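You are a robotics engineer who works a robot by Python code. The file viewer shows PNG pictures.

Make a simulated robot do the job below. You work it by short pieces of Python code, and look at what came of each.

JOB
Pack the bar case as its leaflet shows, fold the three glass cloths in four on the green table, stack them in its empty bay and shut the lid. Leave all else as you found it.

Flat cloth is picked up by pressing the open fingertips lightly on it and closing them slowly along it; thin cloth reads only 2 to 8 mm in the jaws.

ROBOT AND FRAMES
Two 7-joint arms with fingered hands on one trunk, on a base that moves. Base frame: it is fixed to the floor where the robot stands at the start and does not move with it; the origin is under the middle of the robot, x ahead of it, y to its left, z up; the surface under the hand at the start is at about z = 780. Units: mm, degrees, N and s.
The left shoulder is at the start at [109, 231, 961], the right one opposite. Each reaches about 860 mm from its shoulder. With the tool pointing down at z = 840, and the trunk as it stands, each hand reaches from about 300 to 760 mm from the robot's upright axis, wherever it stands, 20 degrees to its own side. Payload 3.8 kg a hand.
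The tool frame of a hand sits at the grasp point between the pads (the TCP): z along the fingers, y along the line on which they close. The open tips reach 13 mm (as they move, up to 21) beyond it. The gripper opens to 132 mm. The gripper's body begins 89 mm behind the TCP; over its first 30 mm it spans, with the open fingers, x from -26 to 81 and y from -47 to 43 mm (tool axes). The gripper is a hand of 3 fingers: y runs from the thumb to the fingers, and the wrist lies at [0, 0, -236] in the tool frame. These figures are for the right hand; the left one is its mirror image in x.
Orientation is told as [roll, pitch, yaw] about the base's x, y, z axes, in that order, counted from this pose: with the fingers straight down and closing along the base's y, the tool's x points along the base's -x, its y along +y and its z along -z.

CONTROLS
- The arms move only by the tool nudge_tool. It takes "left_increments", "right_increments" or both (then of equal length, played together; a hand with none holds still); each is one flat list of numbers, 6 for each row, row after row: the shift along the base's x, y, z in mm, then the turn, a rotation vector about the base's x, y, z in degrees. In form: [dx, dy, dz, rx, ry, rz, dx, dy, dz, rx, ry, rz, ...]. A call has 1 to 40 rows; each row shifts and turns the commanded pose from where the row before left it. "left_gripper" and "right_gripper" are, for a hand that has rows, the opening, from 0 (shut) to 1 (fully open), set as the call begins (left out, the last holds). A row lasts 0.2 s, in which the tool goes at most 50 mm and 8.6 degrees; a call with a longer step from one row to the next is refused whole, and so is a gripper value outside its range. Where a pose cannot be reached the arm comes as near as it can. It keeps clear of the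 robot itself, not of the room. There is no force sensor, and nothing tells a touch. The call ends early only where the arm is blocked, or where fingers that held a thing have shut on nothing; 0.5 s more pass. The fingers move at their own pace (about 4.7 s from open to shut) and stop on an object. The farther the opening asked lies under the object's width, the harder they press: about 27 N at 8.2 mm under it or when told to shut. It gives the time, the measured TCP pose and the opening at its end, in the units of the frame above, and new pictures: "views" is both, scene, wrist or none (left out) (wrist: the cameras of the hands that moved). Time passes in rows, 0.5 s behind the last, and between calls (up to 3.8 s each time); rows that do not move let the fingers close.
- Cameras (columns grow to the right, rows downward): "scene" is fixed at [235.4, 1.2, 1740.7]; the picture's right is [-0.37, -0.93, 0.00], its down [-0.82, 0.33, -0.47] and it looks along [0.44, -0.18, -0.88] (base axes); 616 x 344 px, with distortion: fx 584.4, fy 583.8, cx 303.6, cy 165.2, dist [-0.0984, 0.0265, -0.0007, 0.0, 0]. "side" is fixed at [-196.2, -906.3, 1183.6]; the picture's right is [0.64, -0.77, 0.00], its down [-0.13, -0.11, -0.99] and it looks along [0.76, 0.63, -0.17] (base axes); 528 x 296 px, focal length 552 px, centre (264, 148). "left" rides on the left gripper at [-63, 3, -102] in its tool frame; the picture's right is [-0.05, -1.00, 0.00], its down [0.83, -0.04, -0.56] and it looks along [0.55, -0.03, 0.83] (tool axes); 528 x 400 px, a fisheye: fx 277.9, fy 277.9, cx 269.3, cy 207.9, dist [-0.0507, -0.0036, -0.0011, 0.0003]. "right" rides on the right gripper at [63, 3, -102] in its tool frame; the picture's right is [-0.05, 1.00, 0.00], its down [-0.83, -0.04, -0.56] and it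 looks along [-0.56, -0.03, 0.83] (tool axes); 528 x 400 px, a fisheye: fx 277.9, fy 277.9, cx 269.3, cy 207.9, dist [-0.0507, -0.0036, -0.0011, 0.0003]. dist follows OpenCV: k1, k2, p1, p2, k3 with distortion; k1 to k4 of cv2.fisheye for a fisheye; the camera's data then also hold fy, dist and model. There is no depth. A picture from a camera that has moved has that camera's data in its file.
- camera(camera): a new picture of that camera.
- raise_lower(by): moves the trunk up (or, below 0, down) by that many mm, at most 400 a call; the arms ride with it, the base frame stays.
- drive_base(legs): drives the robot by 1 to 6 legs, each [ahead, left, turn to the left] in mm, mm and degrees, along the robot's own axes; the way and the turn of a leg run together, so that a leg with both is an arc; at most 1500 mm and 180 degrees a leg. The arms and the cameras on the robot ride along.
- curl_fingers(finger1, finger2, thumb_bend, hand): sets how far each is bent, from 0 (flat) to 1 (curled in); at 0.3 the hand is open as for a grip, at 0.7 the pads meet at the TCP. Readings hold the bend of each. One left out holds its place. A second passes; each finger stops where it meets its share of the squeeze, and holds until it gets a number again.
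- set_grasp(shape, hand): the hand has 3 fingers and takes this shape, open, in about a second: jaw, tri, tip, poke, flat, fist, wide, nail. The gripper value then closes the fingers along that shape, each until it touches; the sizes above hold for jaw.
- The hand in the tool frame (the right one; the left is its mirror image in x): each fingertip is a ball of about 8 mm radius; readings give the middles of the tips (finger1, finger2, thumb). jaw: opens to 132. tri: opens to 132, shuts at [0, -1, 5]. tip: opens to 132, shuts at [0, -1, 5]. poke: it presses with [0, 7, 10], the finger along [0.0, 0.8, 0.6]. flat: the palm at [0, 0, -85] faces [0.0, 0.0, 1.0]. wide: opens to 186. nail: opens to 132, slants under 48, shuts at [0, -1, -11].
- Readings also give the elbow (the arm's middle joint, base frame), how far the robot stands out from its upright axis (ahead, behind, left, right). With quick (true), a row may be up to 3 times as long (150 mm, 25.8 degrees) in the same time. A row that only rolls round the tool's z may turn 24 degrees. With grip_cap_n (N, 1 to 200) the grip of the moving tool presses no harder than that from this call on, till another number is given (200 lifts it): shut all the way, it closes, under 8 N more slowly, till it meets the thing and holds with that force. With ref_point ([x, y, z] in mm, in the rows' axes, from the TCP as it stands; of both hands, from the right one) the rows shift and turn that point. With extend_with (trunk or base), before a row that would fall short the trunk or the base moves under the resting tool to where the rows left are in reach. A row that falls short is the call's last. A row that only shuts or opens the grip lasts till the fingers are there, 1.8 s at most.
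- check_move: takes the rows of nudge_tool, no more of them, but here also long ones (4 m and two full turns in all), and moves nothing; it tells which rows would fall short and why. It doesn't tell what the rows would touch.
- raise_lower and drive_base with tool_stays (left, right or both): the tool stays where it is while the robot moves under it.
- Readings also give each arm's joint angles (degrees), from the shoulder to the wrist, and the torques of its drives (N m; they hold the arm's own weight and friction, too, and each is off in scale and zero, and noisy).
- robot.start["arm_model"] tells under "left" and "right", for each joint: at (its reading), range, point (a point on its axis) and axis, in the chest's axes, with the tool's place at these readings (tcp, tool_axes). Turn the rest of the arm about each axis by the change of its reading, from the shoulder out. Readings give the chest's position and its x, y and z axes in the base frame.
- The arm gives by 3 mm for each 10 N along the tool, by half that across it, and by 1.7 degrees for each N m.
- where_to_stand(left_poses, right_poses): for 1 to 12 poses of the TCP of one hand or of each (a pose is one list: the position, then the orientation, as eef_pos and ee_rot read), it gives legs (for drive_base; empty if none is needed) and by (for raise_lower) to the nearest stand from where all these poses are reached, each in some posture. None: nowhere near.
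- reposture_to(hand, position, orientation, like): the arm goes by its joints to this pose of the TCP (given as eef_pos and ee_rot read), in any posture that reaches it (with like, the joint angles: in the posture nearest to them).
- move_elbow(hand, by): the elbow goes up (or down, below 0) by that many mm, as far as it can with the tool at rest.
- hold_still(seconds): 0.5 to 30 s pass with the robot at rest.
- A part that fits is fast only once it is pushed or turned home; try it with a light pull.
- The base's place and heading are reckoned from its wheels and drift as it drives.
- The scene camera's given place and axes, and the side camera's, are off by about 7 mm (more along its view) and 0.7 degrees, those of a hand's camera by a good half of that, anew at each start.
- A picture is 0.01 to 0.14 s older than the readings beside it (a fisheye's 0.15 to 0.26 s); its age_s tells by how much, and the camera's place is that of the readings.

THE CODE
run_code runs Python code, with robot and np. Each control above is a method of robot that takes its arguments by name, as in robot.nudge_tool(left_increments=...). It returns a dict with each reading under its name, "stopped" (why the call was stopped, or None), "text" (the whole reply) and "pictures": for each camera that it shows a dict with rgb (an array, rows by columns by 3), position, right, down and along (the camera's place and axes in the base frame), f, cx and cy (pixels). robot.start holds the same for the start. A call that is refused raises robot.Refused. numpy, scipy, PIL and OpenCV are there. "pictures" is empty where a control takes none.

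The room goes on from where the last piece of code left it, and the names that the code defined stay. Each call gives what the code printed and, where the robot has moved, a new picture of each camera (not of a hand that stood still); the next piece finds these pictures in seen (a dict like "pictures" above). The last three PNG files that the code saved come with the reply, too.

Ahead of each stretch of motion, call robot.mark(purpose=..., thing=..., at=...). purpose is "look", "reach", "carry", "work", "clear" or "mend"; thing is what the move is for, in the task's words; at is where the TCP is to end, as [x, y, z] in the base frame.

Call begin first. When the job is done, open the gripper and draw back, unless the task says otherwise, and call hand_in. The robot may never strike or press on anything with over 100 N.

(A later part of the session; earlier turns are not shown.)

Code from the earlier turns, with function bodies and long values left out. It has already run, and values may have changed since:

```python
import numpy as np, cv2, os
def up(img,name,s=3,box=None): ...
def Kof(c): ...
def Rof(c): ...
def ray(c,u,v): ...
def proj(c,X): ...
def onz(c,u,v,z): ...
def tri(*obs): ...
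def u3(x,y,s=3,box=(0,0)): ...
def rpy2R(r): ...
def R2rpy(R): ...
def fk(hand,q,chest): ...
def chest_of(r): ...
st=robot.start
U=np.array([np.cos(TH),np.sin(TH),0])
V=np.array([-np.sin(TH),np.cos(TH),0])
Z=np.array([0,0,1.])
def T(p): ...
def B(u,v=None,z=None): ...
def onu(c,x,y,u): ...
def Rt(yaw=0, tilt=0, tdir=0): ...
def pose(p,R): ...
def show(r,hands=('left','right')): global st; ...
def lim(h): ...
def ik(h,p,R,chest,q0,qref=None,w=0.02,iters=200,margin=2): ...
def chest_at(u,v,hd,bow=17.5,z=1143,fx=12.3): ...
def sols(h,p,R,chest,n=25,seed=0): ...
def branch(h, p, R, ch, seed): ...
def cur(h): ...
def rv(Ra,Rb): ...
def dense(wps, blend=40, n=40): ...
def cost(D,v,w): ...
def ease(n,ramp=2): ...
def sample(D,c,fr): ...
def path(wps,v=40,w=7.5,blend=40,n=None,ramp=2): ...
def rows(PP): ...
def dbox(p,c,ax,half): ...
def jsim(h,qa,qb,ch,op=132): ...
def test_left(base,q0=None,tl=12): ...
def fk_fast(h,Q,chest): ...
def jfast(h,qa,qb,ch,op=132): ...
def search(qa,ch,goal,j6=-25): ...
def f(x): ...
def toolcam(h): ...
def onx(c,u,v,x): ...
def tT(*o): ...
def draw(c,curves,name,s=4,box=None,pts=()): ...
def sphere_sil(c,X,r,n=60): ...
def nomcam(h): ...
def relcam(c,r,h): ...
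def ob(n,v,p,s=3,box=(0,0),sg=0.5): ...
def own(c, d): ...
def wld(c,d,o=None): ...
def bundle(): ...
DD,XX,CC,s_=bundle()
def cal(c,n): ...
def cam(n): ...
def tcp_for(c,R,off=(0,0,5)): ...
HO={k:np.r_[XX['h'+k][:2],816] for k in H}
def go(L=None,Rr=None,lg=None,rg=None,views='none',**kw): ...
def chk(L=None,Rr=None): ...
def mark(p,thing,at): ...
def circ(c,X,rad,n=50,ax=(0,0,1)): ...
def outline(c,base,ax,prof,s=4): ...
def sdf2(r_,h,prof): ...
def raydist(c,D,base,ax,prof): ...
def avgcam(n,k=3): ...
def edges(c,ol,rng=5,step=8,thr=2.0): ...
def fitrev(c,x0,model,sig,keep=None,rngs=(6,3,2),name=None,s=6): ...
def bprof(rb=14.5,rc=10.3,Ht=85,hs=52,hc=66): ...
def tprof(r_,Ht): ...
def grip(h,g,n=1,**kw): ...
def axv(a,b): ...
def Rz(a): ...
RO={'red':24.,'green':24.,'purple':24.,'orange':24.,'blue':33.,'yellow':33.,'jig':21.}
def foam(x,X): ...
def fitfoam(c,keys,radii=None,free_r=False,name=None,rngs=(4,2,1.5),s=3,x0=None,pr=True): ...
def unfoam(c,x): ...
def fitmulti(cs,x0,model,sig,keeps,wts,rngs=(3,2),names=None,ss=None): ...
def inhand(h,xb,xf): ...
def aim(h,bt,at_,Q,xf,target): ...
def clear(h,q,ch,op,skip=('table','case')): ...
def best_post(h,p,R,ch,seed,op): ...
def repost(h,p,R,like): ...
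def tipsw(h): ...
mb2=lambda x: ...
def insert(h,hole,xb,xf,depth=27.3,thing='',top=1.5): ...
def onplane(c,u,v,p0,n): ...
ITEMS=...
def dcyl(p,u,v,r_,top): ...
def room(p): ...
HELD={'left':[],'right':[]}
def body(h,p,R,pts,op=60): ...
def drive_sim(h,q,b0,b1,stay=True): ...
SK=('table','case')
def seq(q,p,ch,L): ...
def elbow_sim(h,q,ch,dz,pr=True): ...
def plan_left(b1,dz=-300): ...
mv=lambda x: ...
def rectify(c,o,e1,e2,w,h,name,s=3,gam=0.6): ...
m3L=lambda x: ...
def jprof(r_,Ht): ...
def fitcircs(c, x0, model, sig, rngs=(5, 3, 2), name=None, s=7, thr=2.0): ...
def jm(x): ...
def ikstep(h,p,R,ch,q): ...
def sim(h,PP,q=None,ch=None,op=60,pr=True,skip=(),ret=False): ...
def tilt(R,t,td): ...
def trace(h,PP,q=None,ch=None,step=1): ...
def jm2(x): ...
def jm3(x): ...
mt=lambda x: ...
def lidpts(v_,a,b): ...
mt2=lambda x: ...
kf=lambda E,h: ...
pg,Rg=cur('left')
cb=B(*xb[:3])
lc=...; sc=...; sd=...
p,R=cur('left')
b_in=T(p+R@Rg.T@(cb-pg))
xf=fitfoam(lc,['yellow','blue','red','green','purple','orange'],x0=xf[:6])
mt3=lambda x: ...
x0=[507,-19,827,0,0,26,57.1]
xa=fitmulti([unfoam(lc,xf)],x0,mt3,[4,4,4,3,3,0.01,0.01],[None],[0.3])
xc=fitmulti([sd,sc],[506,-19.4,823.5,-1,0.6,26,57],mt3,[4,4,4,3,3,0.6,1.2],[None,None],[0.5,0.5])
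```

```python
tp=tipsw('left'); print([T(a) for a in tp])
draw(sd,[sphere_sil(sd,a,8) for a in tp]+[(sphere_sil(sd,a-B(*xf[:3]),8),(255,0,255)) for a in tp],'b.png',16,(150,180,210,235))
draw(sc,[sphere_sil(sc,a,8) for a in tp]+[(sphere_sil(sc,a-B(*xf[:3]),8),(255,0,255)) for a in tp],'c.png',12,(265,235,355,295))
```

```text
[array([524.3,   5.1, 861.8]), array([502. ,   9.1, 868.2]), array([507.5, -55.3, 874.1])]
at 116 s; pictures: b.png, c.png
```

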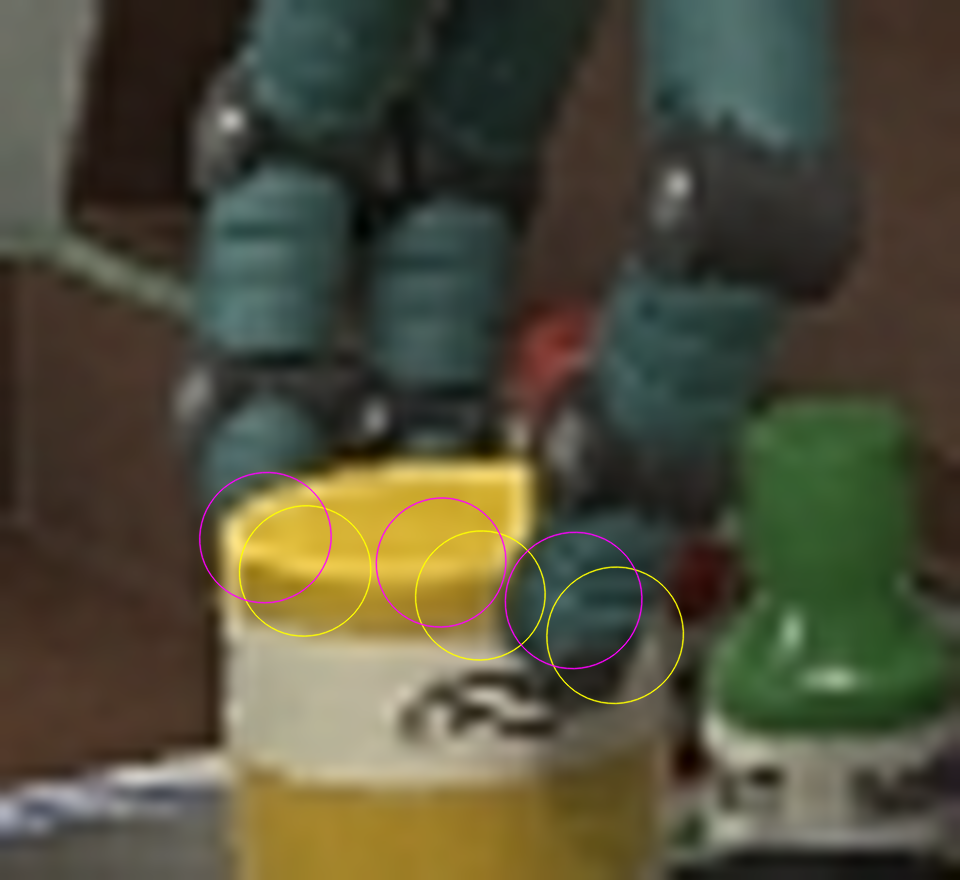

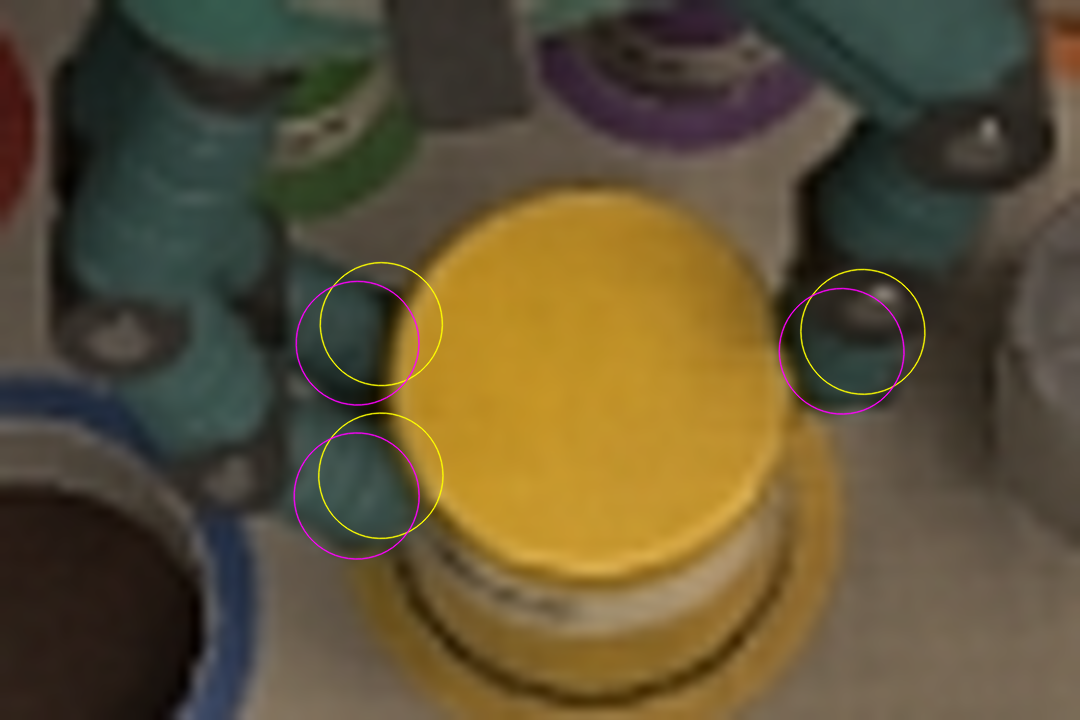

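```python
xb=np.array([505.7,-19.3,824.8,-0.2,0.4])
r=insert('left',HO['yellow'],xb,xf,depth=27.0,thing='yellow tin')
lc=avgcam('left'); sd=avgcam('side'); sc=avgcam('scene')
xf2=fitfoam(lc,['yellow','blue','green','purple'],x0=xf[:6],name='a.png',s=2)
xb2=fitmulti([unfoam(lc,xf2)],[507.9,-20.1,789,0,0,25.8,58.5],mt3,[4,4,4,3,3,0.01,0.01],[lambda E,h:h>30],[0.3])
up(sd['rgb'],'sd.png',6,(110,170,270,290))
```

```text
corr [ 2.4 -1.3 -7.3] [ 0.4  0.1 -0. ]
t 117.7 stopped None
left T [514.4 -22.9 838.5] rpy [-7.6, 17.4, -19.6] w 45.2 q [59.8, 47.9, -60.5, 109.3, 86.9, -92.5, 152.4] elbowT [ 455.1  266.1 1068. ]
chestT [ 174.1 -151.4 1182. ] bow 7.5 base [157.3, -185.7, -11.2] out [460.0, 280.0, 480.0, 560.0] travel [-480.0, 2.0]
   left off [-0.3  1.1  0.8] [-0.1 -0.2 -0. ]
foam [3.56, -2.62, -1.87, -0.5, -0.36, -0.2, 34.0, 33.78, 23.76, 23.77] med 0.07
fit [509.1, -20.13, 788.99, -1.21, 0.29, 25.8, 58.5] [(114, 0.07)]
at 118 s; pictures: scene, left, side, a.png, sd.png
```

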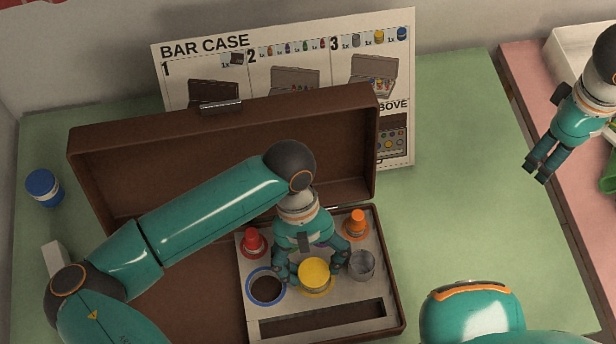

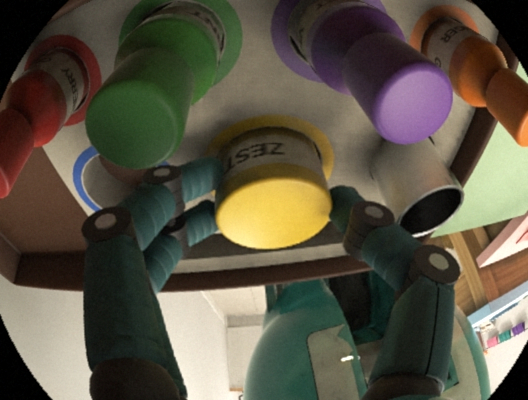

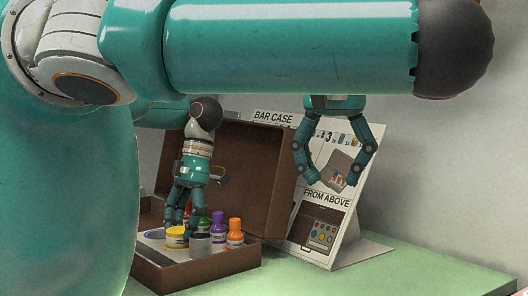

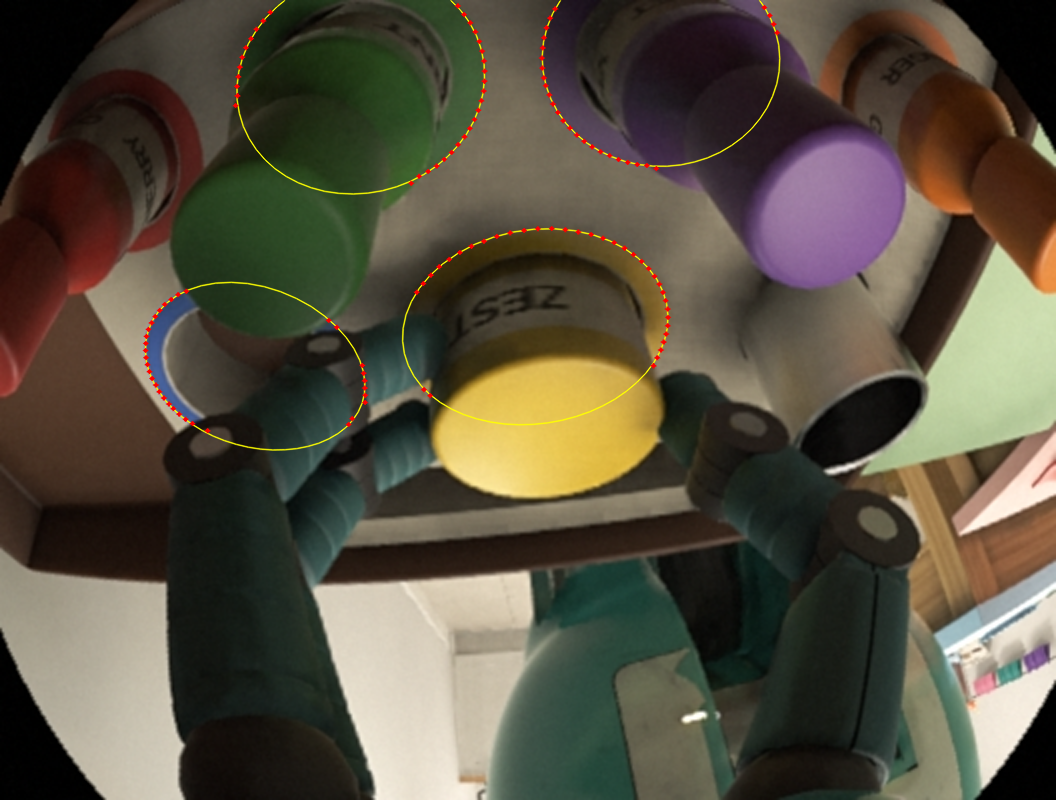

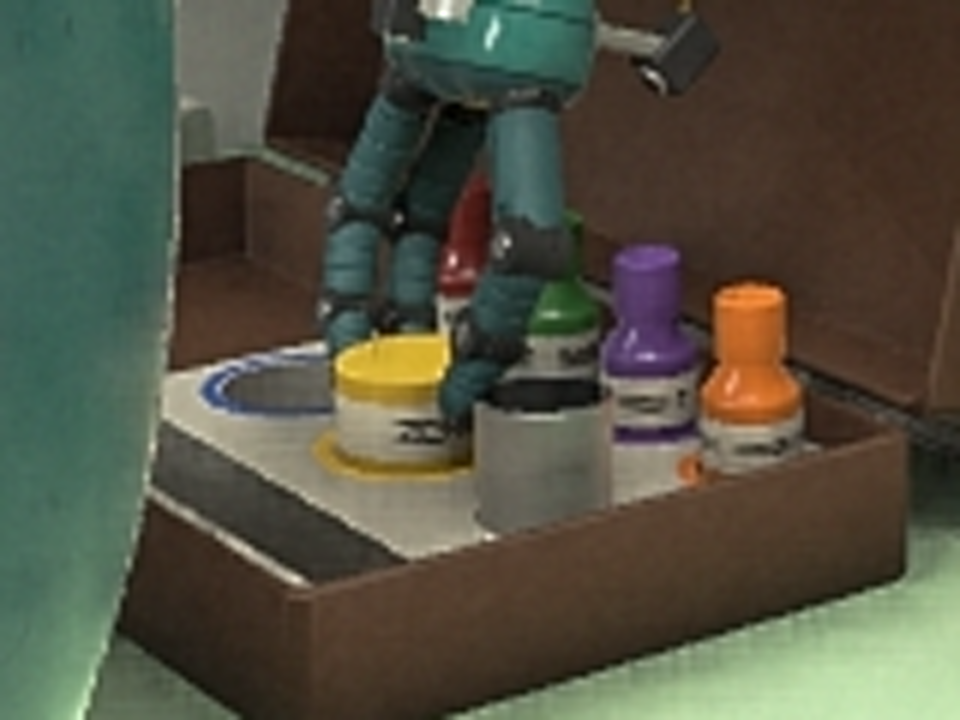

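```python
ch=chest_of(st); q0=np.array(st['left_joint angles']); HELD['left']=[]; ITEMS['yellow']=(508,-20,26,847); ITEMS['blue']=(761,422.5,26,839)
cbl=B(761,422.5,828)
for yaw in (350,370,385,400):
    for tl in (0,8,14,20):
        Rg=Rt(yaw,tl,yaw); pg=tcp_for(cbl,Rg); q,e,pts=ik('left',pg,Rg,ch,[55,55,-45,40,90,-85,yaw-290])
        print(yaw,tl,q.round(0),round(e,1),{k:v for k,v in clear('left',q,ch,64).items() if v[0]<45 and k!='blue'})
print()
for yaw in (280,300,315,330,345,360):
    for tl in (8,14,20):
        Rg=Rt(yaw,tl,yaw); pg=tcp_for(HO['blue']+Z*19,Rg); q,e,pts=ik('left',pg,Rg,ch,[60,48,-60,110,87,-92,yaw-200])
        print(yaw,tl,q.round(0),round(e,1),{k:v for k,v in clear('left',q,ch,56).items() if v[0]<25 and k!='blue'})
```

```text
350 0 [ 71.  53. -64.  18.  90. -77.  58.] 33.8 {'lwall': (25, 'fing'), 'lid': (35, 'fore')}
350 8 [ 70.  52. -57.  15.  90. -72.  53.] 7.3 {'lwall': (14, 'fing'), 'lid': (44, 'fore')}
350 14 [ 60.  58. -44.  31.  83. -70.  59.] 0.0 {'lwall': (10, 'fing')}
350 20 [ 53.  63. -40.  43.  86. -64.  63.] 0.0 {'lwall': (9, 'fing')}
370 0 [ 71.  53. -64.  18.  90. -77.  78.] 33.8 {'lwall': (25, 'fing'), 'lid': (35, 'fore')}
370 8 [ 70.  50. -49.  11.  79. -72.  73.] 0.1 {'lwall': (14, 'fing'), 'lid': (34, 'fore')}
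370 14 [ 58.  61. -46.  41.  79. -68.  88.] 0.0 {'lwall': (15, 'fing')}
370 20 [ 51.  66. -44.  52.  78. -61.  94.] 0.0 {'lwall': (16, 'fing')}
385 0 [ 71.  53. -64.  18.  90. -77.  93.] 33.8 {'lwall': (26, 'fing'), 'lid': (35, 'fore')}
385 8 [ 68.  52. -50.  20.  77. -73.  94.] 0.0 {'lwall': (17, 'fing'), 'lid': (36, 'fore')}
385 14 [ 59.  61. -48.  43.  76. -68. 107.] 0.0 {'lwall': (19, 'fing'), 'lid': (40, 'fore')}
385 20 [ 53.  66. -47.  55.  72. -62. 115.] 0.0 {'lwall': (22, 'fing'), 'lid': (39, 'fore')}
400 0 [ 71.  53. -64.  18.  90. -77. 108.] 33.9 {'lwall': (30, 'cam'), 'lid': (35, 'fore')}
400 8 [ 69.  52. -51.  20.  76. -73. 110.] 0.0 {'lwall': (23, 'fing'), 'lid': (30, 'fore')}
400 14 [ 60.  60. -50.  43.  73. -69. 124.] 0.0 {'lwall': (27, 'fing'), 'lid': (28, 'fore')}
400 20 [ 56.  64. -50.  55.  68. -65. 134.] 0.0 {'lwall': (29, 'fing'), 'lid': (21, 'fore')}

280 8 [ 48.  69. -56. 131.  71. -78.  79.] 0.0 {'br': (1, 'fing')}
280 14 [ 43.  73. -52. 131.  73. -71.  74.] 0.0 {'br': (0, 'fing')}
280 20 [ 38.  76. -49. 130.  76. -63.  68.] 0.0 {'br': (1, 'fing')}
300 8 [ 48.  70. -57. 133.  67. -78. 101.] 0.0 {'br': (3, 'fing')}
300 14 [ 43.  73. -54. 134.  66. -70.  99.] 0.0 {'br': (5, 'fing')}
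300 20 [ 37.  77. -51. 135.  65. -62.  96.] 0.0 {'br': (7, 'fing')}
315 8 [ 48.  69. -58. 134.  65. -79. 118.] 0.0 {'br': (12, 'fing')}
315 14 [ 43.  73. -55. 137.  60. -72. 118.] 0.0 {'br': (15, 'fing')}
315 20 [ 38.  76. -53. 139.  56. -64. 117.] 0.0 {'br': (15, 'fing')}
330 8 [ 49.  69. -59. 135.  62. -81. 136.] 0.0 {'yellow': (17, 'fing'), 'br': (23, 'fing')}
330 14 [ 45.  72. -58. 139.  56. -75. 137.] 0.0 {'yellow': (18, 'fing'), 'br': (23, 'fing')}
330 20 [ 40.  74. -57. 142.  48. -70. 138.] 0.0 {'yellow': (18, 'fing'), 'br': (23, 'fing')}
345 8 [ 50.  67. -60. 136.  60. -83. 152.] 0.0 {'yellow': (10, 'fing')}
345 14 [ 47.  69. -60. 140.  52. -80. 155.] 0.0 {'yellow': (11, 'fing')}
345 20 [  16.   47.  -26.  142.   37. -100.  132.] 0.0 {'yellow': (11, 'fing')}
360 8 [ 52.  66. -62. 136.  59. -85. 169.] 0.0 {'yellow': (7, 'fing')}
360 14 [ 44.  65. -57. 140.  50. -89. 170.] 0.0 {'yellow': (6, 'fing')}
360 20 [  14.   34.  -23.  142.   24. -112.  136.] 0.0 {'yellow': (6, 'fing')}
at 118 s; pictures: none, as the robot has not moved
```

```python
p0,R0=cur('left')
Rg=Rt(390,13,30); pg=tcp_for(cbl,Rg); pre=pg-Rg[:,2]*45
W1=[(p0+Z*55,R0,25),(B(515,130,915),Rt(350,10,-150)),(B(560,345,905),Rt(372,4,30),50),(B(690,400,895),Rt(388,13,30)),(pre,Rg)]
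PP=path([(p0,R0)]+W1); q=sim('left',PP,q0,ch,op=60,skip=SK)
q=sim('left',path([(pre,Rg),(pg,Rg)],v=20),q,ch,op=64,skip=SK)
cb=B(761,422.5,778.5); ITEMS['blue']=(0,0,.1,0); HELD['left']=[(Rg.T@(cb+Z*z-pg),27) for z in (22,36)]
yw=325; Q_=Rz(yw-390); Rh=Q_@Rg; ph=HO['blue']+B(3,-2.5,-3)+Z*8+Q_@(pg-cb)
W2=[(pg+Z*45-V*5,Rg,25),(B(690,395,900),Rz(-3)@Rg,40),(B(548,345,905),Rz(-12)@Rg),(B(522,170,905),Rz(-50)@Rg),(ph+Z*20+U*3,Rh,15),(ph,Rh)]
PP3=path([(pg,Rg)]+W2,v=36); q=sim('left',PP3,q,ch,op=48,skip=SK)
q=sim('left',path([(ph,Rh),(ph-Z*35,Rh)]),q,ch,op=56,skip=SK); qb=q.copy(); pb=(ph-Z*35,Rh)
ITEMS['blue']=(508,60,26,847); HELD['left']=[]
print('box')
slot=(XX['hsFL']+XX['hsFR']+XX['hsNL']+XX['hsNR'])/4; print(T(slot),[T(XX[k]) for k in ('hsFL','hsFR','hsNL','hsNR')])
for tl in (0,8,15,-8,-15):
    Rg_=Rt(376.2,tl,16.2); pg_=tcp_for(B(546.8,380.4,821),Rg_); q,e,pts=ik('left',pg_,Rg_,ch,[45,60,-50,100,80,-80,110])
    print(tl,q.round(0),round(e,1),{k:v for k,v in clear('left',q,ch,44).items() if v[0]<25 and k!='bar'})
    for yw in (270,450):
        Rh_=Rz(yw-376.2)@Rg_; ph_=tcp_for(slot+Z*12,Rh_); q,e,pts=ik('left',ph_,Rh_,ch,[60,48,-60,120,87,-92,70 if yw==270 else -110])
        print('    ',yw,q.round(0),round(e,1),{k:v for k,v in clear('left',q,ch,36,skip=('table',)).items() if v[0]<25 and k!='bar'})
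ITEMS['blue']=(761,422.5,26,839)
```

```text
left 18 rows err 0.0 q [ 61.  67. -51.  52.  77. -73. 117.] elb [ 412.  338. 1139.] margin [107.  49.  87.  21.  70.  20.  17.] dq 12 {'lwall': (26, 'fing', 18), 'lid': (10, 'fing', 14), 'yellow': (2, 'fing', 1), 'blue': (27, 'fing', 18), 'jigger': (8, 'fing', 1), 'bp': (39, 'fing', 1), 'bg': (16, 'fing', 1), 'br': (25, 'fing', 1)}
left 4 rows err 0.0 q [ 61.  60. -52.  41.  77. -68. 111.] elb [ 430.  316. 1117.] margin [109.  81.  95.  39.  87.  43.  56.] dq 4 {'lwall': (21, 'fing', 4), 'lid': (36, 'fore', 4), 'blue': (6, 'fing', 3)}
left 18 rows err 0.0 q [ 46.  72. -51. 140.  64. -80. 130.] elb [ 359.  367. 1114.] margin [99. 40. 96.  4. 77. 34. 37.] dq 15 {'lwall': (22, 'fing', 1), 'lid': (6, 'fing', 6), 'yellow': (24, 'held', 18), 'bg': (39, 'held', 17), 'bar': (14, 'held', 6), 'br': (18, 'fing', 18)}
left 1 rows err 0.0 q [ 43.  70. -54. 137.  58. -78. 129.] elb [ 354.  364. 1094.] margin [109.  77.  93.   7. 106.  37.  43.] dq 0 {'yellow': (17, 'fing', 1), 'br': (16, 'fing', 1)}
box
[439.7 -20.5 816.1] [array([455.3,  80.7, 816. ]), array([ 455. , -121.8,  816.1]), array([424.5,  80.7, 816.1]), array([ 424.1, -121.5,  816.1])]
0 [ 26.  90. -40.  94.  89. -68. 118.] 0.0 {}
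     270 [ 56.  50. -68. 138.  62. -95.  95.] 0.0 {'case': (-15, 'fing'), 'yellow': (-1, 'fing')}
     450 [ 56.  50. -68. 138.  62. -95. -85.] 0.0 {'case': (-15, 'fing'), 'yellow': (-2, 'fing')}
8 [ 19.  95. -38. 102.  85. -56. 124.] 0.0 {}
     270 [ 51.  56. -64. 140.  62. -87.  89.] 0.0 {'case': (-17, 'fing'), 'yellow': (-2, 'fing')}
     450 [  61.   44.  -73.  135.   64. -102.  -80.] 0.0 {'case': (-17, 'fing'), 'yellow': (-3, 'fing')}
15 [ 14.  99. -37. 107.  78. -46. 131.] 0.0 {}
     270 [ 45.  61. -59. 140.  63. -78.  83.] 0.0 {'case': (-18, 'fing'), 'yellow': (-2, 'fing')}
     450 [  65.   38.  -76.  131.   66. -108.  -76.] 0.0 {'case': (-18, 'fing'), 'yellow': (-3, 'fing')}
-8 [ 33.  85. -42.  86.  91. -79. 113.] 0.0 {}
     270 [  61.   44.  -73.  135.   64. -102.  100.] 0.0 {'case': (-17, 'fing'), 'yellow': (-2, 'fing')}
     450 [ 51.  56. -64. 140.  62. -87. -91.] 0.0 {'case': (-17, 'fing'), 'yellow': (-3, 'fing')}
-15 [ 39.  80. -45.  77.  92. -88. 110.] 0.0 {}
     270 [  65.   38.  -76.  131.   66. -108.  104.] 0.0 {'case': (-18, 'fing'), 'yellow': (-1, 'fing')}
     450 [ 45.  61. -59. 140.  63. -78. -97.] 0.0 {'case': (-18, 'fing'), 'yellow': (-3, 'fing')}
at 118 s; pictures: none, as the robot has not moved
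```

```python
W1=[(p0+Z*55,R0,25),(B(515,130,915),Rt(350,10,-150)),(B(560,385,905),Rt(375,4,30),50),(B(690,408,895),Rt(388,13,30)),(pre,Rg)]
PP=path([(p0,R0)]+W1); q=sim('left',PP,q0,ch,op=60,skip=SK); t=chk(PP)
if 'every row' in t:
    mark('clear','yellow tin',p0+Z*55)
    grip('left',0.425)
    p0,R0=cur('left'); PP=path([(p0,R0)]+W1)
    mark('reach','blue tin',pg)
    go(PP[:4],None) if False else None
    r=go(PP,None,lg=0.47)
    lc=avgcam('left'); xt=fitrev(lc,[761,422.5,779,26,58],mt,[6,6,2,0.05,1],name='a.png',s=5)
```

```text
left 19 rows err 0.0 q [ 61.  67. -51.  52.  78. -73. 117.] elb [ 413.  338. 1139.] margin [106.  47.  87.  21.  69.  20.  17.] dq 11 {'lwall': (26, 'fing', 19), 'lid': (15, 'cam', 1), 'yellow': (2, 'fing', 1), 'blue': (27, 'fing', 19), 'jigger': (8, 'fing', 1), 'bp': (39, 'fing', 1), 'bg': (16, 'fing', 1), 'br': (25, 'fing', 1)}
every row is in reach
left fingertips at the last pose, as now bent (base frame): [[822.0, 291.0, 873.0], [799.0, 284.0, 868.0], [830.0, 229.0, 871.0]]
t 118.7 stopped None
left T [514.3 -23.  836.9] rpy [-7.4, 17.9, -19.6] w 54.5 q [59.8, 47.6, -60.6, 108.7, 87.2, -92.8, 152.2] elbowT [ 455.4  264.1 1067.9]
chestT [ 174.1 -151.4 1182. ] bow 7.5 base [157.3, -185.7, -11.2] out [460.0, 280.0, 480.0, 560.0] travel [-480.0, 2.0]
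  tips [[-11.9, 35.4, 4.9], [12.3, 35.5, 5.2], [-0.3, -37.9, 4.5]]
t 122.9 stopped None
left T [751.4 417.1 877. ] rpy [-0.1, -13.0, 18.5] w 61.4 q [60.1, 66.0, -48.9, 51.1, 76.2, -73.4, 116.2] elbowT [ 412.1  336.9 1136. ]
chestT [ 173.3 -151.5 1182.7] bow 7.3 base [157.3, -185.7, -11.2] out [620.0, 280.0, 630.0, 560.0] travel [-480.0, 2.0]
   left off [0.2 0.2 0.3] [-0.1 -0.  -0. ]
fit [763.24, 421.81, 779.33, 26.0, 57.71] n 126 med 0.07
at 123 s; pictures: scene, left, side, a.png
```

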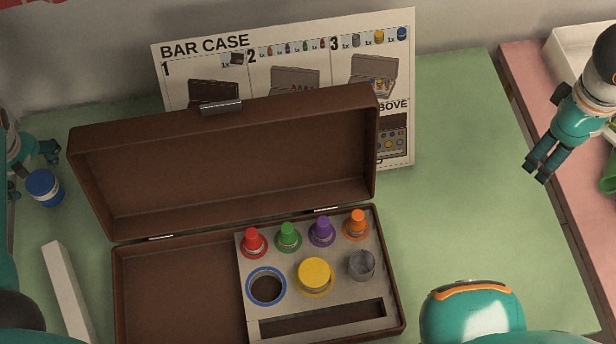

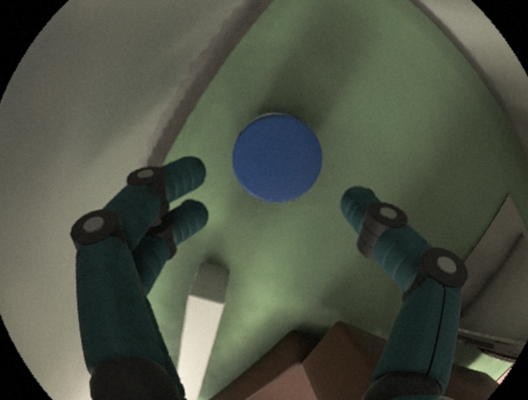

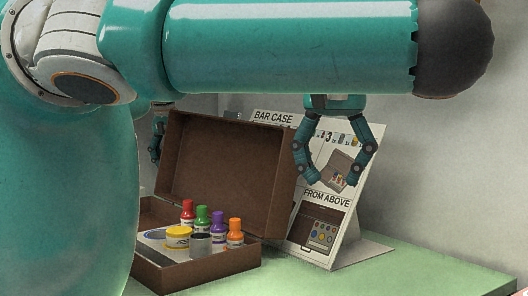

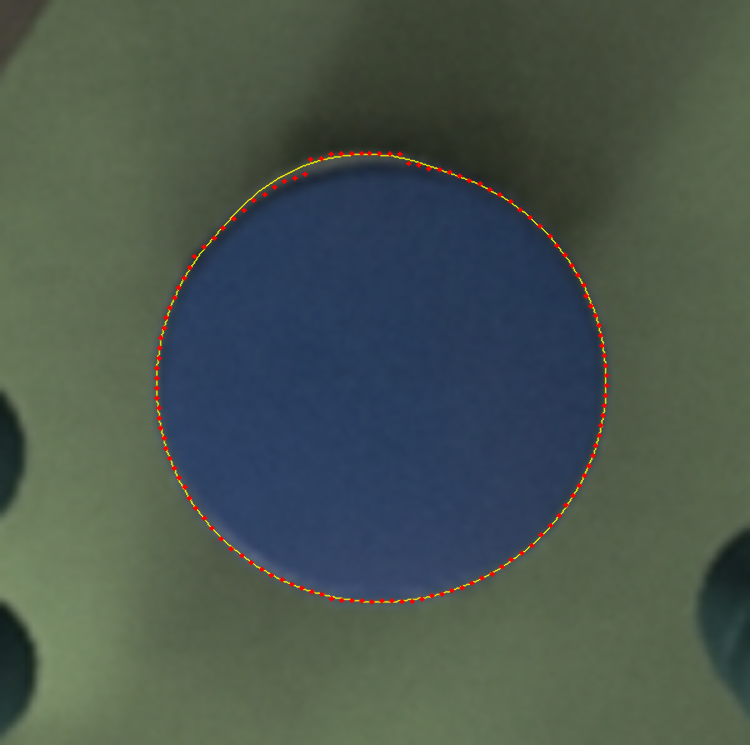

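```python
pg=tcp_for(B(763.0,421.8,824),Rg); p,R=cur('left')
PP=path([(p,R),(pg+Z*24-B(2.5,1.4,0),Rg,8),(pg,Rg)],v=17,w=5); sim('left',PP,op=62,skip=SK); t=chk(PP)
if 'every row' in t:
    mark('reach','blue tin',pg); go(PP,None)
    lc=avgcam('left'); xt=fitrev(lc,[763,421.8,779.3,26,57.7],mt,[3,3,2,0.05,1],name='a.png',s=5,rngs=(4,2))
    p,R=cur('left'); print('tin in tool',R.T@(B(xt[0],xt[1],824)-p),[T(a) for a in tipsw('left')])
```

```text
left 4 rows err 0.0 q [ 61.  59. -50.  39.  75. -68. 110.] elb [ 434.  311. 1113.] margin [109.  82.  97.  37.  88.  42.  57.] dq 5 {'lwall': (22, 'fing', 4), 'lid': (33, 'fore', 4), 'blue': (5, 'fing', 4)}
every row is in reach
left fingertips at the last pose, as now bent (base frame): [[830.0, 301.0, 827.0], [808.0, 295.0, 821.0], [844.0, 223.0, 825.0]]
t 124.0 stopped None
left T [761.1 421.5 828.9] rpy [-0.1, -13.1, 18.5] w 61.4 q [60.1, 59.0, -49.1, 39.2, 74.9, -68.5, 110.5] elbowT [ 432.6  311.5 1111.9]
chestT [ 173.2 -151.4 1182.7] bow 7.3 base [157.3, -185.7, -11.2] out [620.0, 280.0, 640.0, 560.0] travel [-480.0, 2.0]
   left off [-0.9  0.3  0. ] [-0.1 -0.1 -0. ]
fit [762.89, 421.64, 778.39, 25.99, 58.06] n 173 med 0.07
tin in tool [-0.4 -0.8  5.1] [array([753.4, 459.7, 826.4]), array([733.3, 450.2, 821. ]), array([783.2, 387.7, 825.4])]
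at 124 s; pictures: scene, left, side, a.png
```

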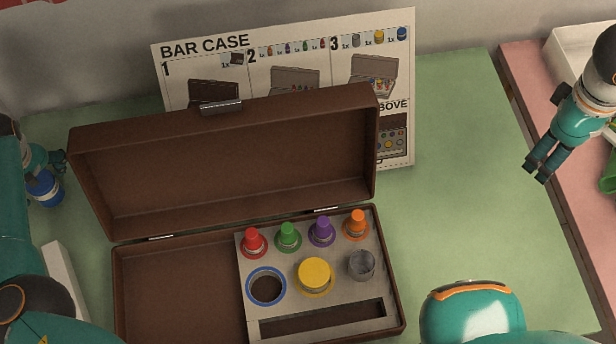

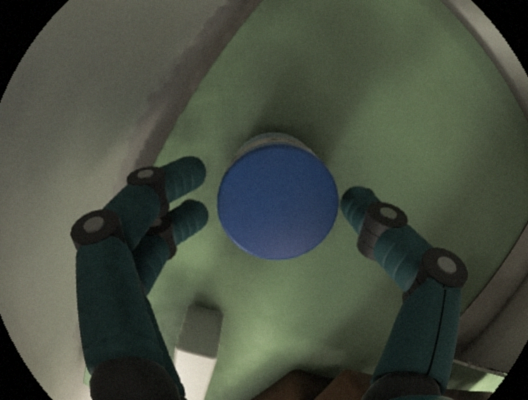

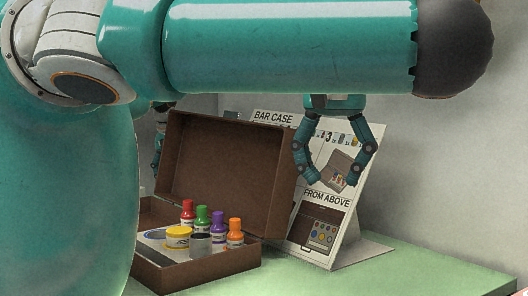

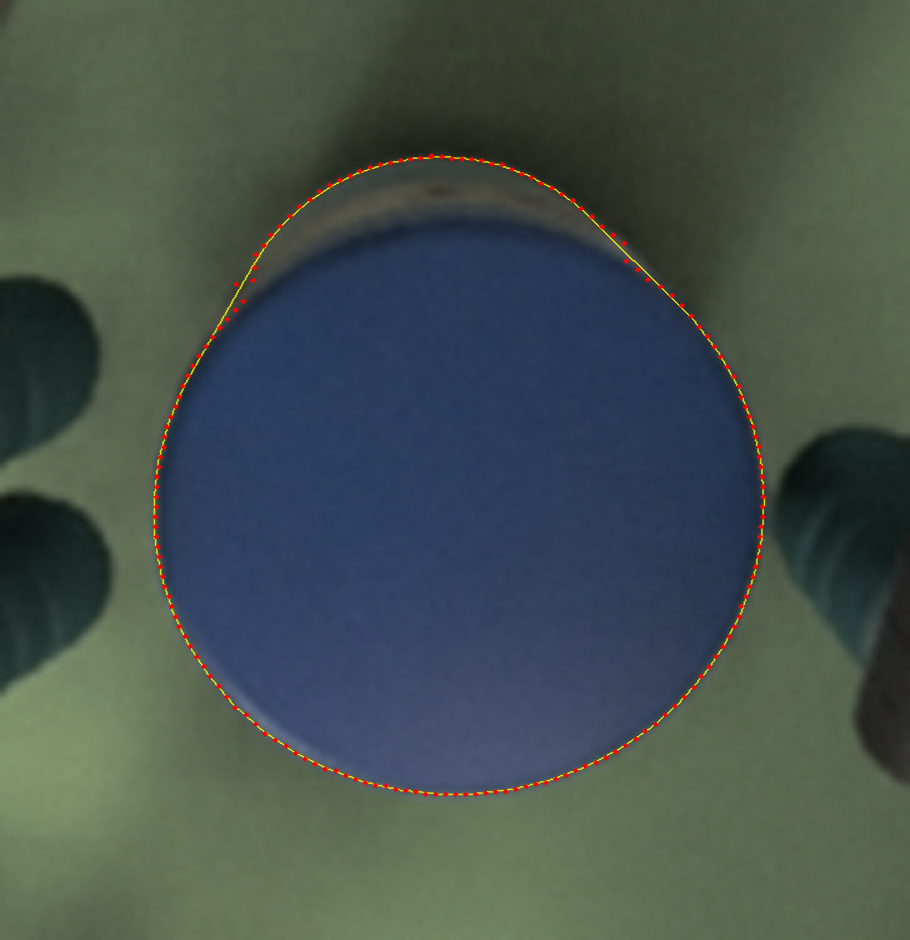

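```python
grip('left',0.0,grip_cap_n=12)
lc=avgcam('left'); mt2=lambda x:(B(*x[:3]),axv(x[3],x[4]),tprof(26,58))
xb=fitrev(lc,[xt[0],xt[1],xt[2],0,0],mt2,[3,3,2,3,3],name='a.png',s=4,rngs=(4,2))
pg,Rg=cur('left'); cb=B(xb[0],xb[1],xb[2]-0.5); ch=chest_of(st); q0=np.array(st['left_joint angles'])
ITEMS['blue']=(0,0,.1,0); HELD['left']=[(Rg.T@(cb+Z*z-pg),27) for z in (22,36)]
yw=325; Q_=Rz(yw-390); Rh=Q_@Rg; ph=HO['blue']+B(3,-2.5,-3)+Z*7+Q_@(pg-cb)
W2=[(pg+Z*50-V*5,Rg,25),(B(690,402,905),Rz(-3)@Rg,40),(B(553,378,905),Rz(-12)@Rg,40),(B(530,175,903),Rz(-50)@Rg),(ph+Z*20+U*4,Rh,15),(ph,Rh)]
PP3=path([(pg,Rg)]+W2,v=34); q=sim('left',PP3,q0,ch,op=48,skip=SK); t=chk(PP3)
```

```text
t 125.4 stopped None
left T [761.3 421.3 828.8] rpy [0.0, -13.1, 18.5] w 45.2 q [60.1, 59.0, -49.1, 39.4, 74.8, -68.5, 110.6] elbowT [ 432.6  311.5 1111.9]
chestT [ 173.3 -151.4 1182.7] bow 7.3 base [157.3, -185.7, -11.2] out [620.0, 280.0, 640.0, 560.0] travel [-480.0, 2.0]
  tips [[-11.5, 30.5, 5.0], [12.3, 30.3, 4.9], [0.3, -30.9, 3.9]]
fit [761.85, 422.86, 779.53, -0.47, -0.04] n 172 med 0.06
left 20 rows err 0.0 q [ 43.  70. -49. 139.  63. -81. 129.] elb [ 355.  366. 1101.] margin [94. 39. 98.  5. 74. 33. 43.] dq 12 {'lwall': (23, 'fing', 1), 'lid': (24, 'fing', 6), 'yellow': (24, 'fing', 20), 'bg': (39, 'held', 19), 'bar': (18, 'held', 6), 'br': (17, 'fing', 19)}
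every row is in reach
left fingertips at the last pose, as now bent (base frame): [[542.0, -34.0, 868.0], [525.0, -17.0, 862.0], [489.0, -68.0, 866.0]]
at 125 s; pictures: scene, left, side, a.png
```

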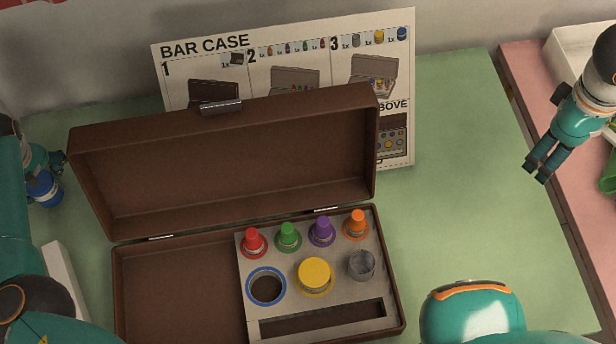

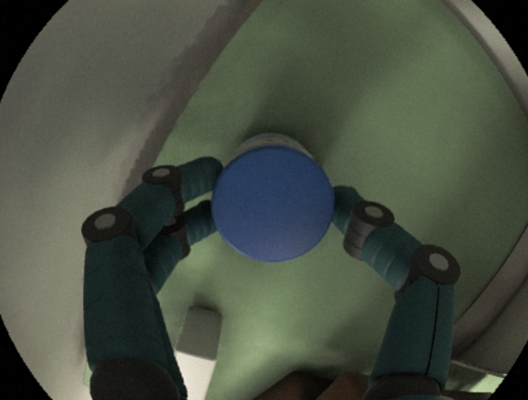

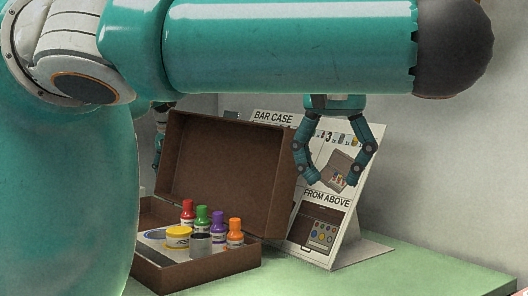

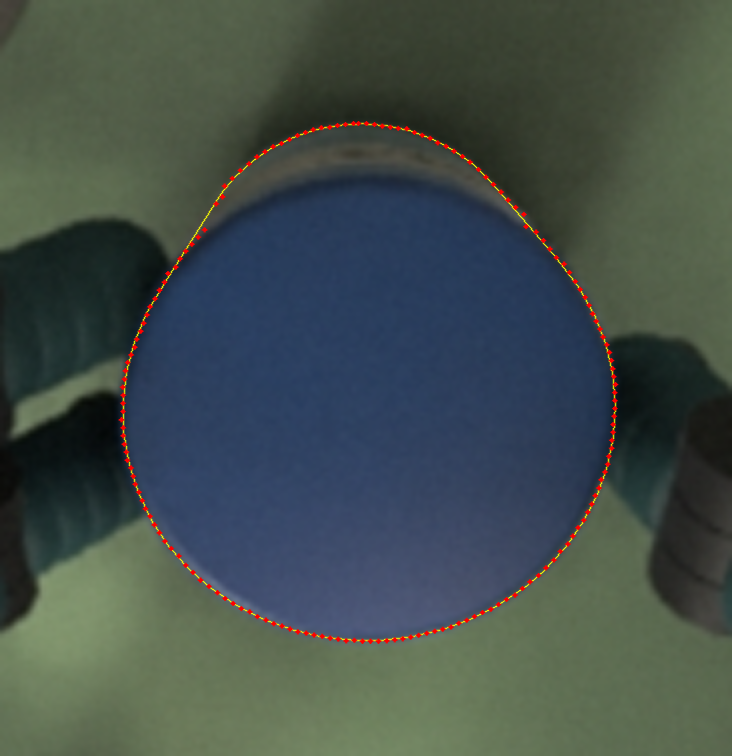

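```python
mark('carry','blue tin',ph-Z*35); go(PP3,None)
lc=avgcam('left'); sd=avgcam('side'); sc=avgcam('scene')
xf=fitfoam(lc,['yellow','blue','red','green','purple'],x0=[3,-2.5,-3,0,0,0],name='a.png',s=2)
p,R=cur('left'); b_in=T(p+R@Rg.T@(cb-pg)); print('pred',b_in, T(foam(xf,HO['blue'])[0]))
up(sd['rgb'],'sd.png',8,(120,180,230,260))
```

```text
t 129.9 stopped None
left T [509.5  56.7 869.9] rpy [0.0, -13.4, -46.5] w 45.2 q [45.9, 71.9, -51.6, 139.8, 62.9, -79.0, 130.5] elbowT [ 358.9  367.9 1113. ]
chestT [ 174.3 -151.3 1181.8] bow 7.6 base [157.3, -185.7, -11.2] out [420.0, 280.0, 580.0, 560.0] travel [-480.0, 2.0]
   left off [-0.2 -0.5  0.1] [-0.2 -0.2  0. ]
foam [2.75, -3.57, -0.23, -0.41, -0.1, 0.05, 33.79, 33.78, 23.75, 23.77, 23.94] med 0.06
pred [511.4  56.7 820.1] [511.6  56.6 815.6]
at 130 s; pictures: scene, left, side, a.png, sd.png
```

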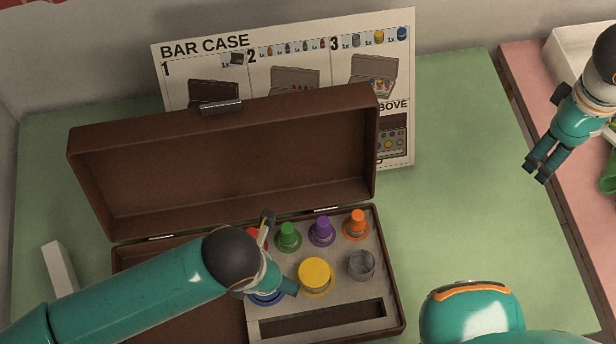

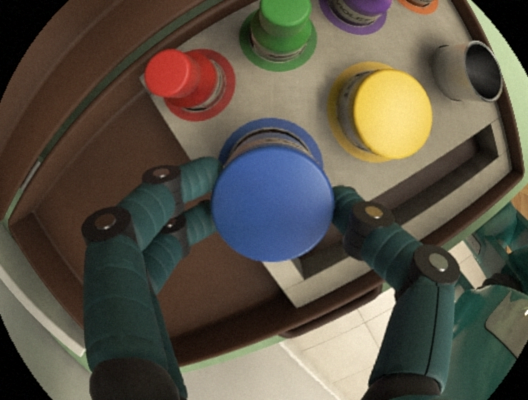

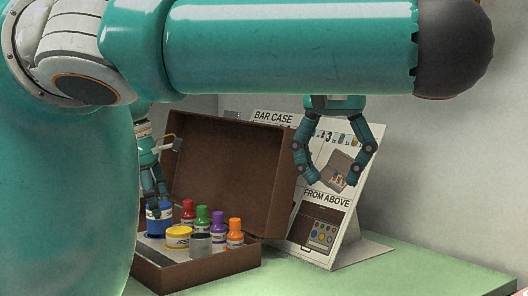

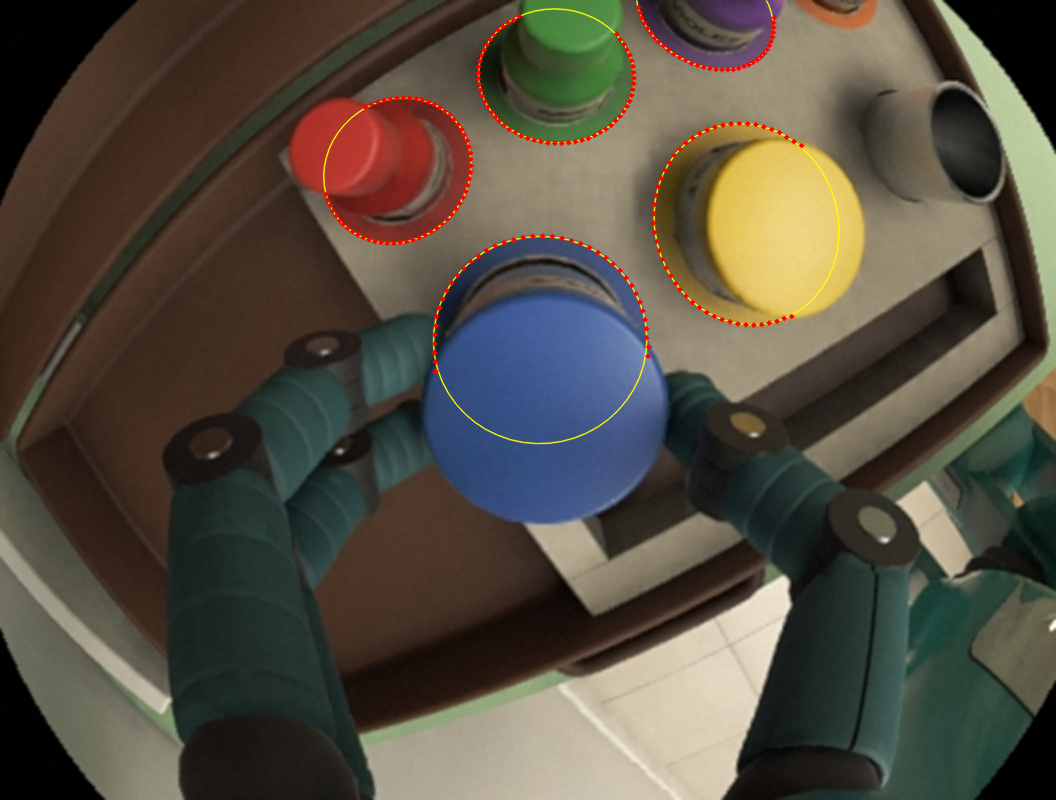

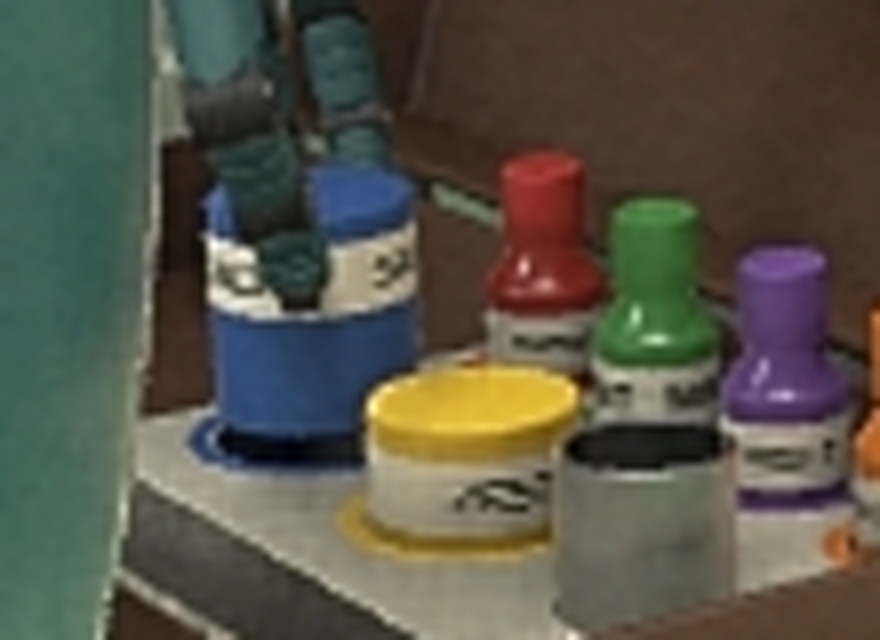

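```python
xb=fitmulti([unfoam(lc,xf),sd],[508.1,60,821.5,-0.4,0,26,58],mt3,[4,4,4,3,3,0.3,1.0],[None,None],[0.3,0.6],names=['a.png','b.png'],ss=[5,12]); print(T(HO['blue']))
```

```text
fit [508.17, 59.96, 822.85, -1.1, 0.6, 25.81, 57.17] [(175, 0.08), (100, 0.49)]
[508.3  59.9 816. ]
at 130 s; pictures: a.png, b.png
```

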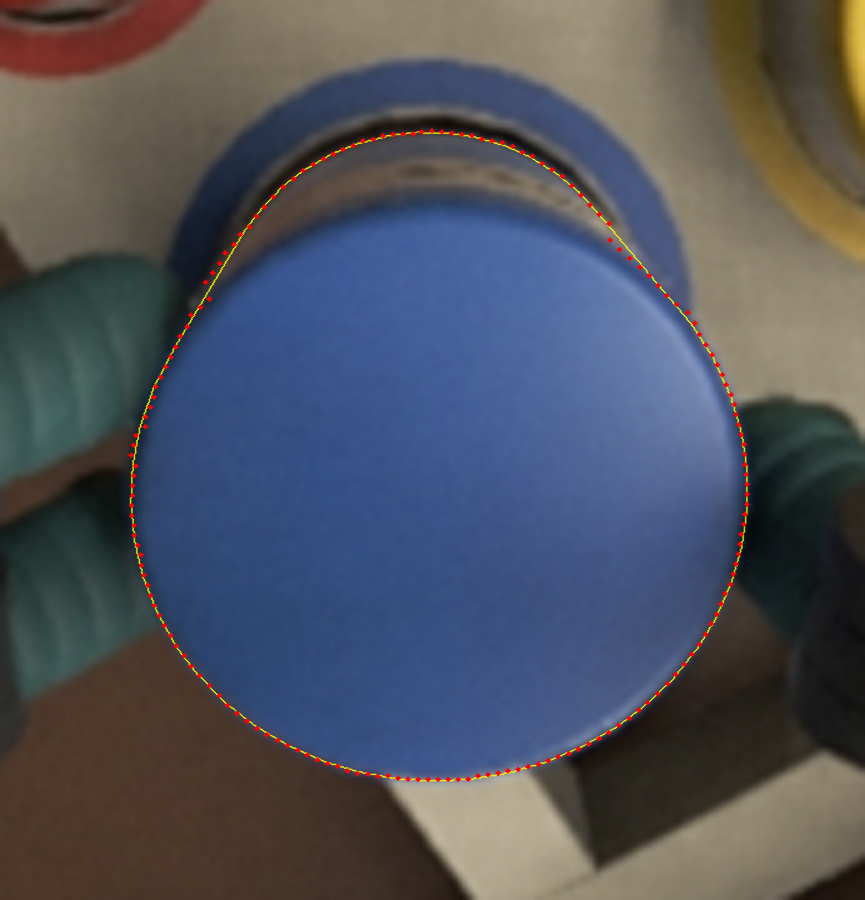

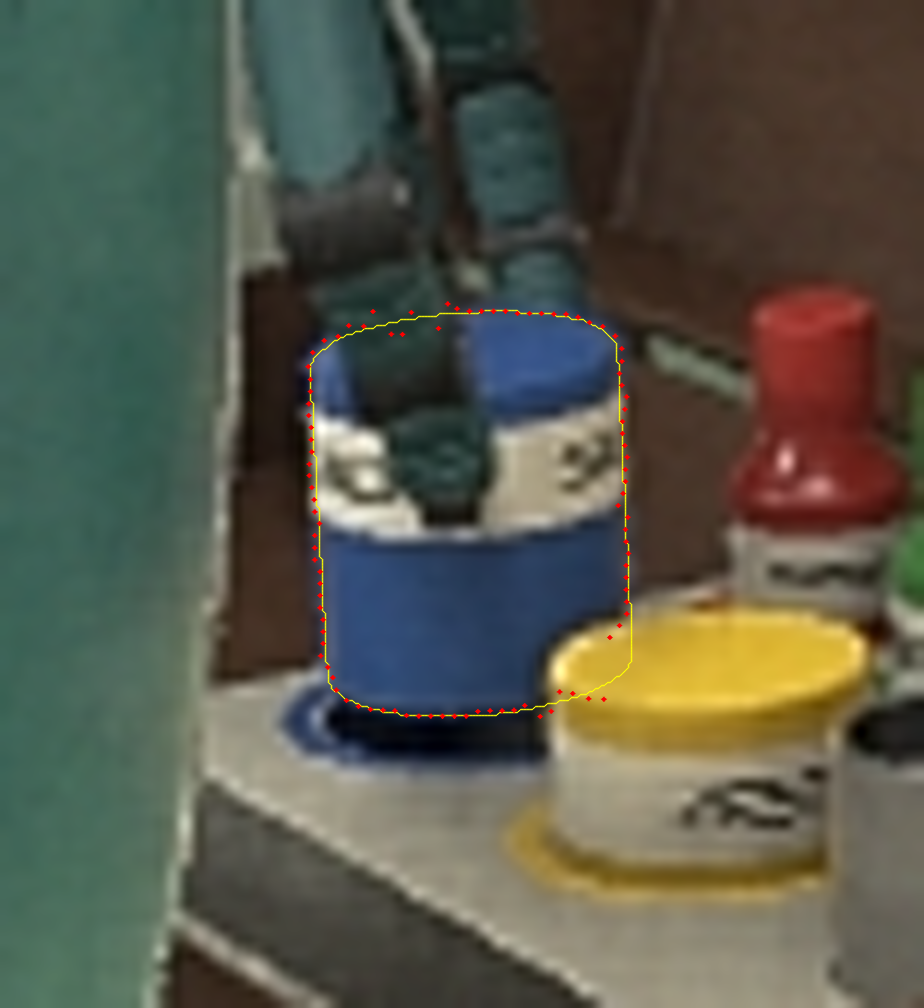

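```python
xb=np.array([508.17,59.96,822.3,-0.9,0.5])
r=insert('left',HO['blue'],xb,xf,depth=26.8,thing='blue tin')
lc=avgcam('left'); sd=avgcam('side'); sc=avgcam('scene')
xf2=fitfoam(lc,['yellow','red','green','purple'],x0=xf[:6])
xb2=fitmulti([unfoam(lc,xf2)],[508.3,59.9,789,0,0,25.81,57.17],mt3,[4,4,4,3,3,0.01,0.01],[lambda E,h:h>40],[0.3],names=['a.png'],ss=[4])
up(sd['rgb'],'sd.png',8,(120,180,260,280))
```

```text
corr [ 0.9 -0.5 -4.8] [ 0.7  0.8 -0. ]
t 131.9 stopped None
left T [511.   56.1 836.4] rpy [-0.1, -12.3, -46.5] w 45.2 q [43.5, 68.8, -54.6, 136.3, 58.2, -78.1, 129.2] elbowT [ 358.1  361.9 1092.1]
chestT [ 174.4 -151.3 1181.7] bow 7.6 base [157.3, -185.7, -11.2] out [420.0, 280.0, 580.0, 560.0] travel [-480.0, 2.0]
   left off [ 0.6 -0.  -0.4] [ 0.1  0.1 -0. ]
foam [2.08, -3.71, -1.74, -0.52, 0.04, 0.29, 33.78, 23.75, 23.88, 23.99] med 0.06
fit [509.61, 59.08, 789.13, -2.13, 1.39, 25.81, 57.17] [(120, 0.05)]
at 132 s; pictures: scene, left, side, a.png, sd.png
```

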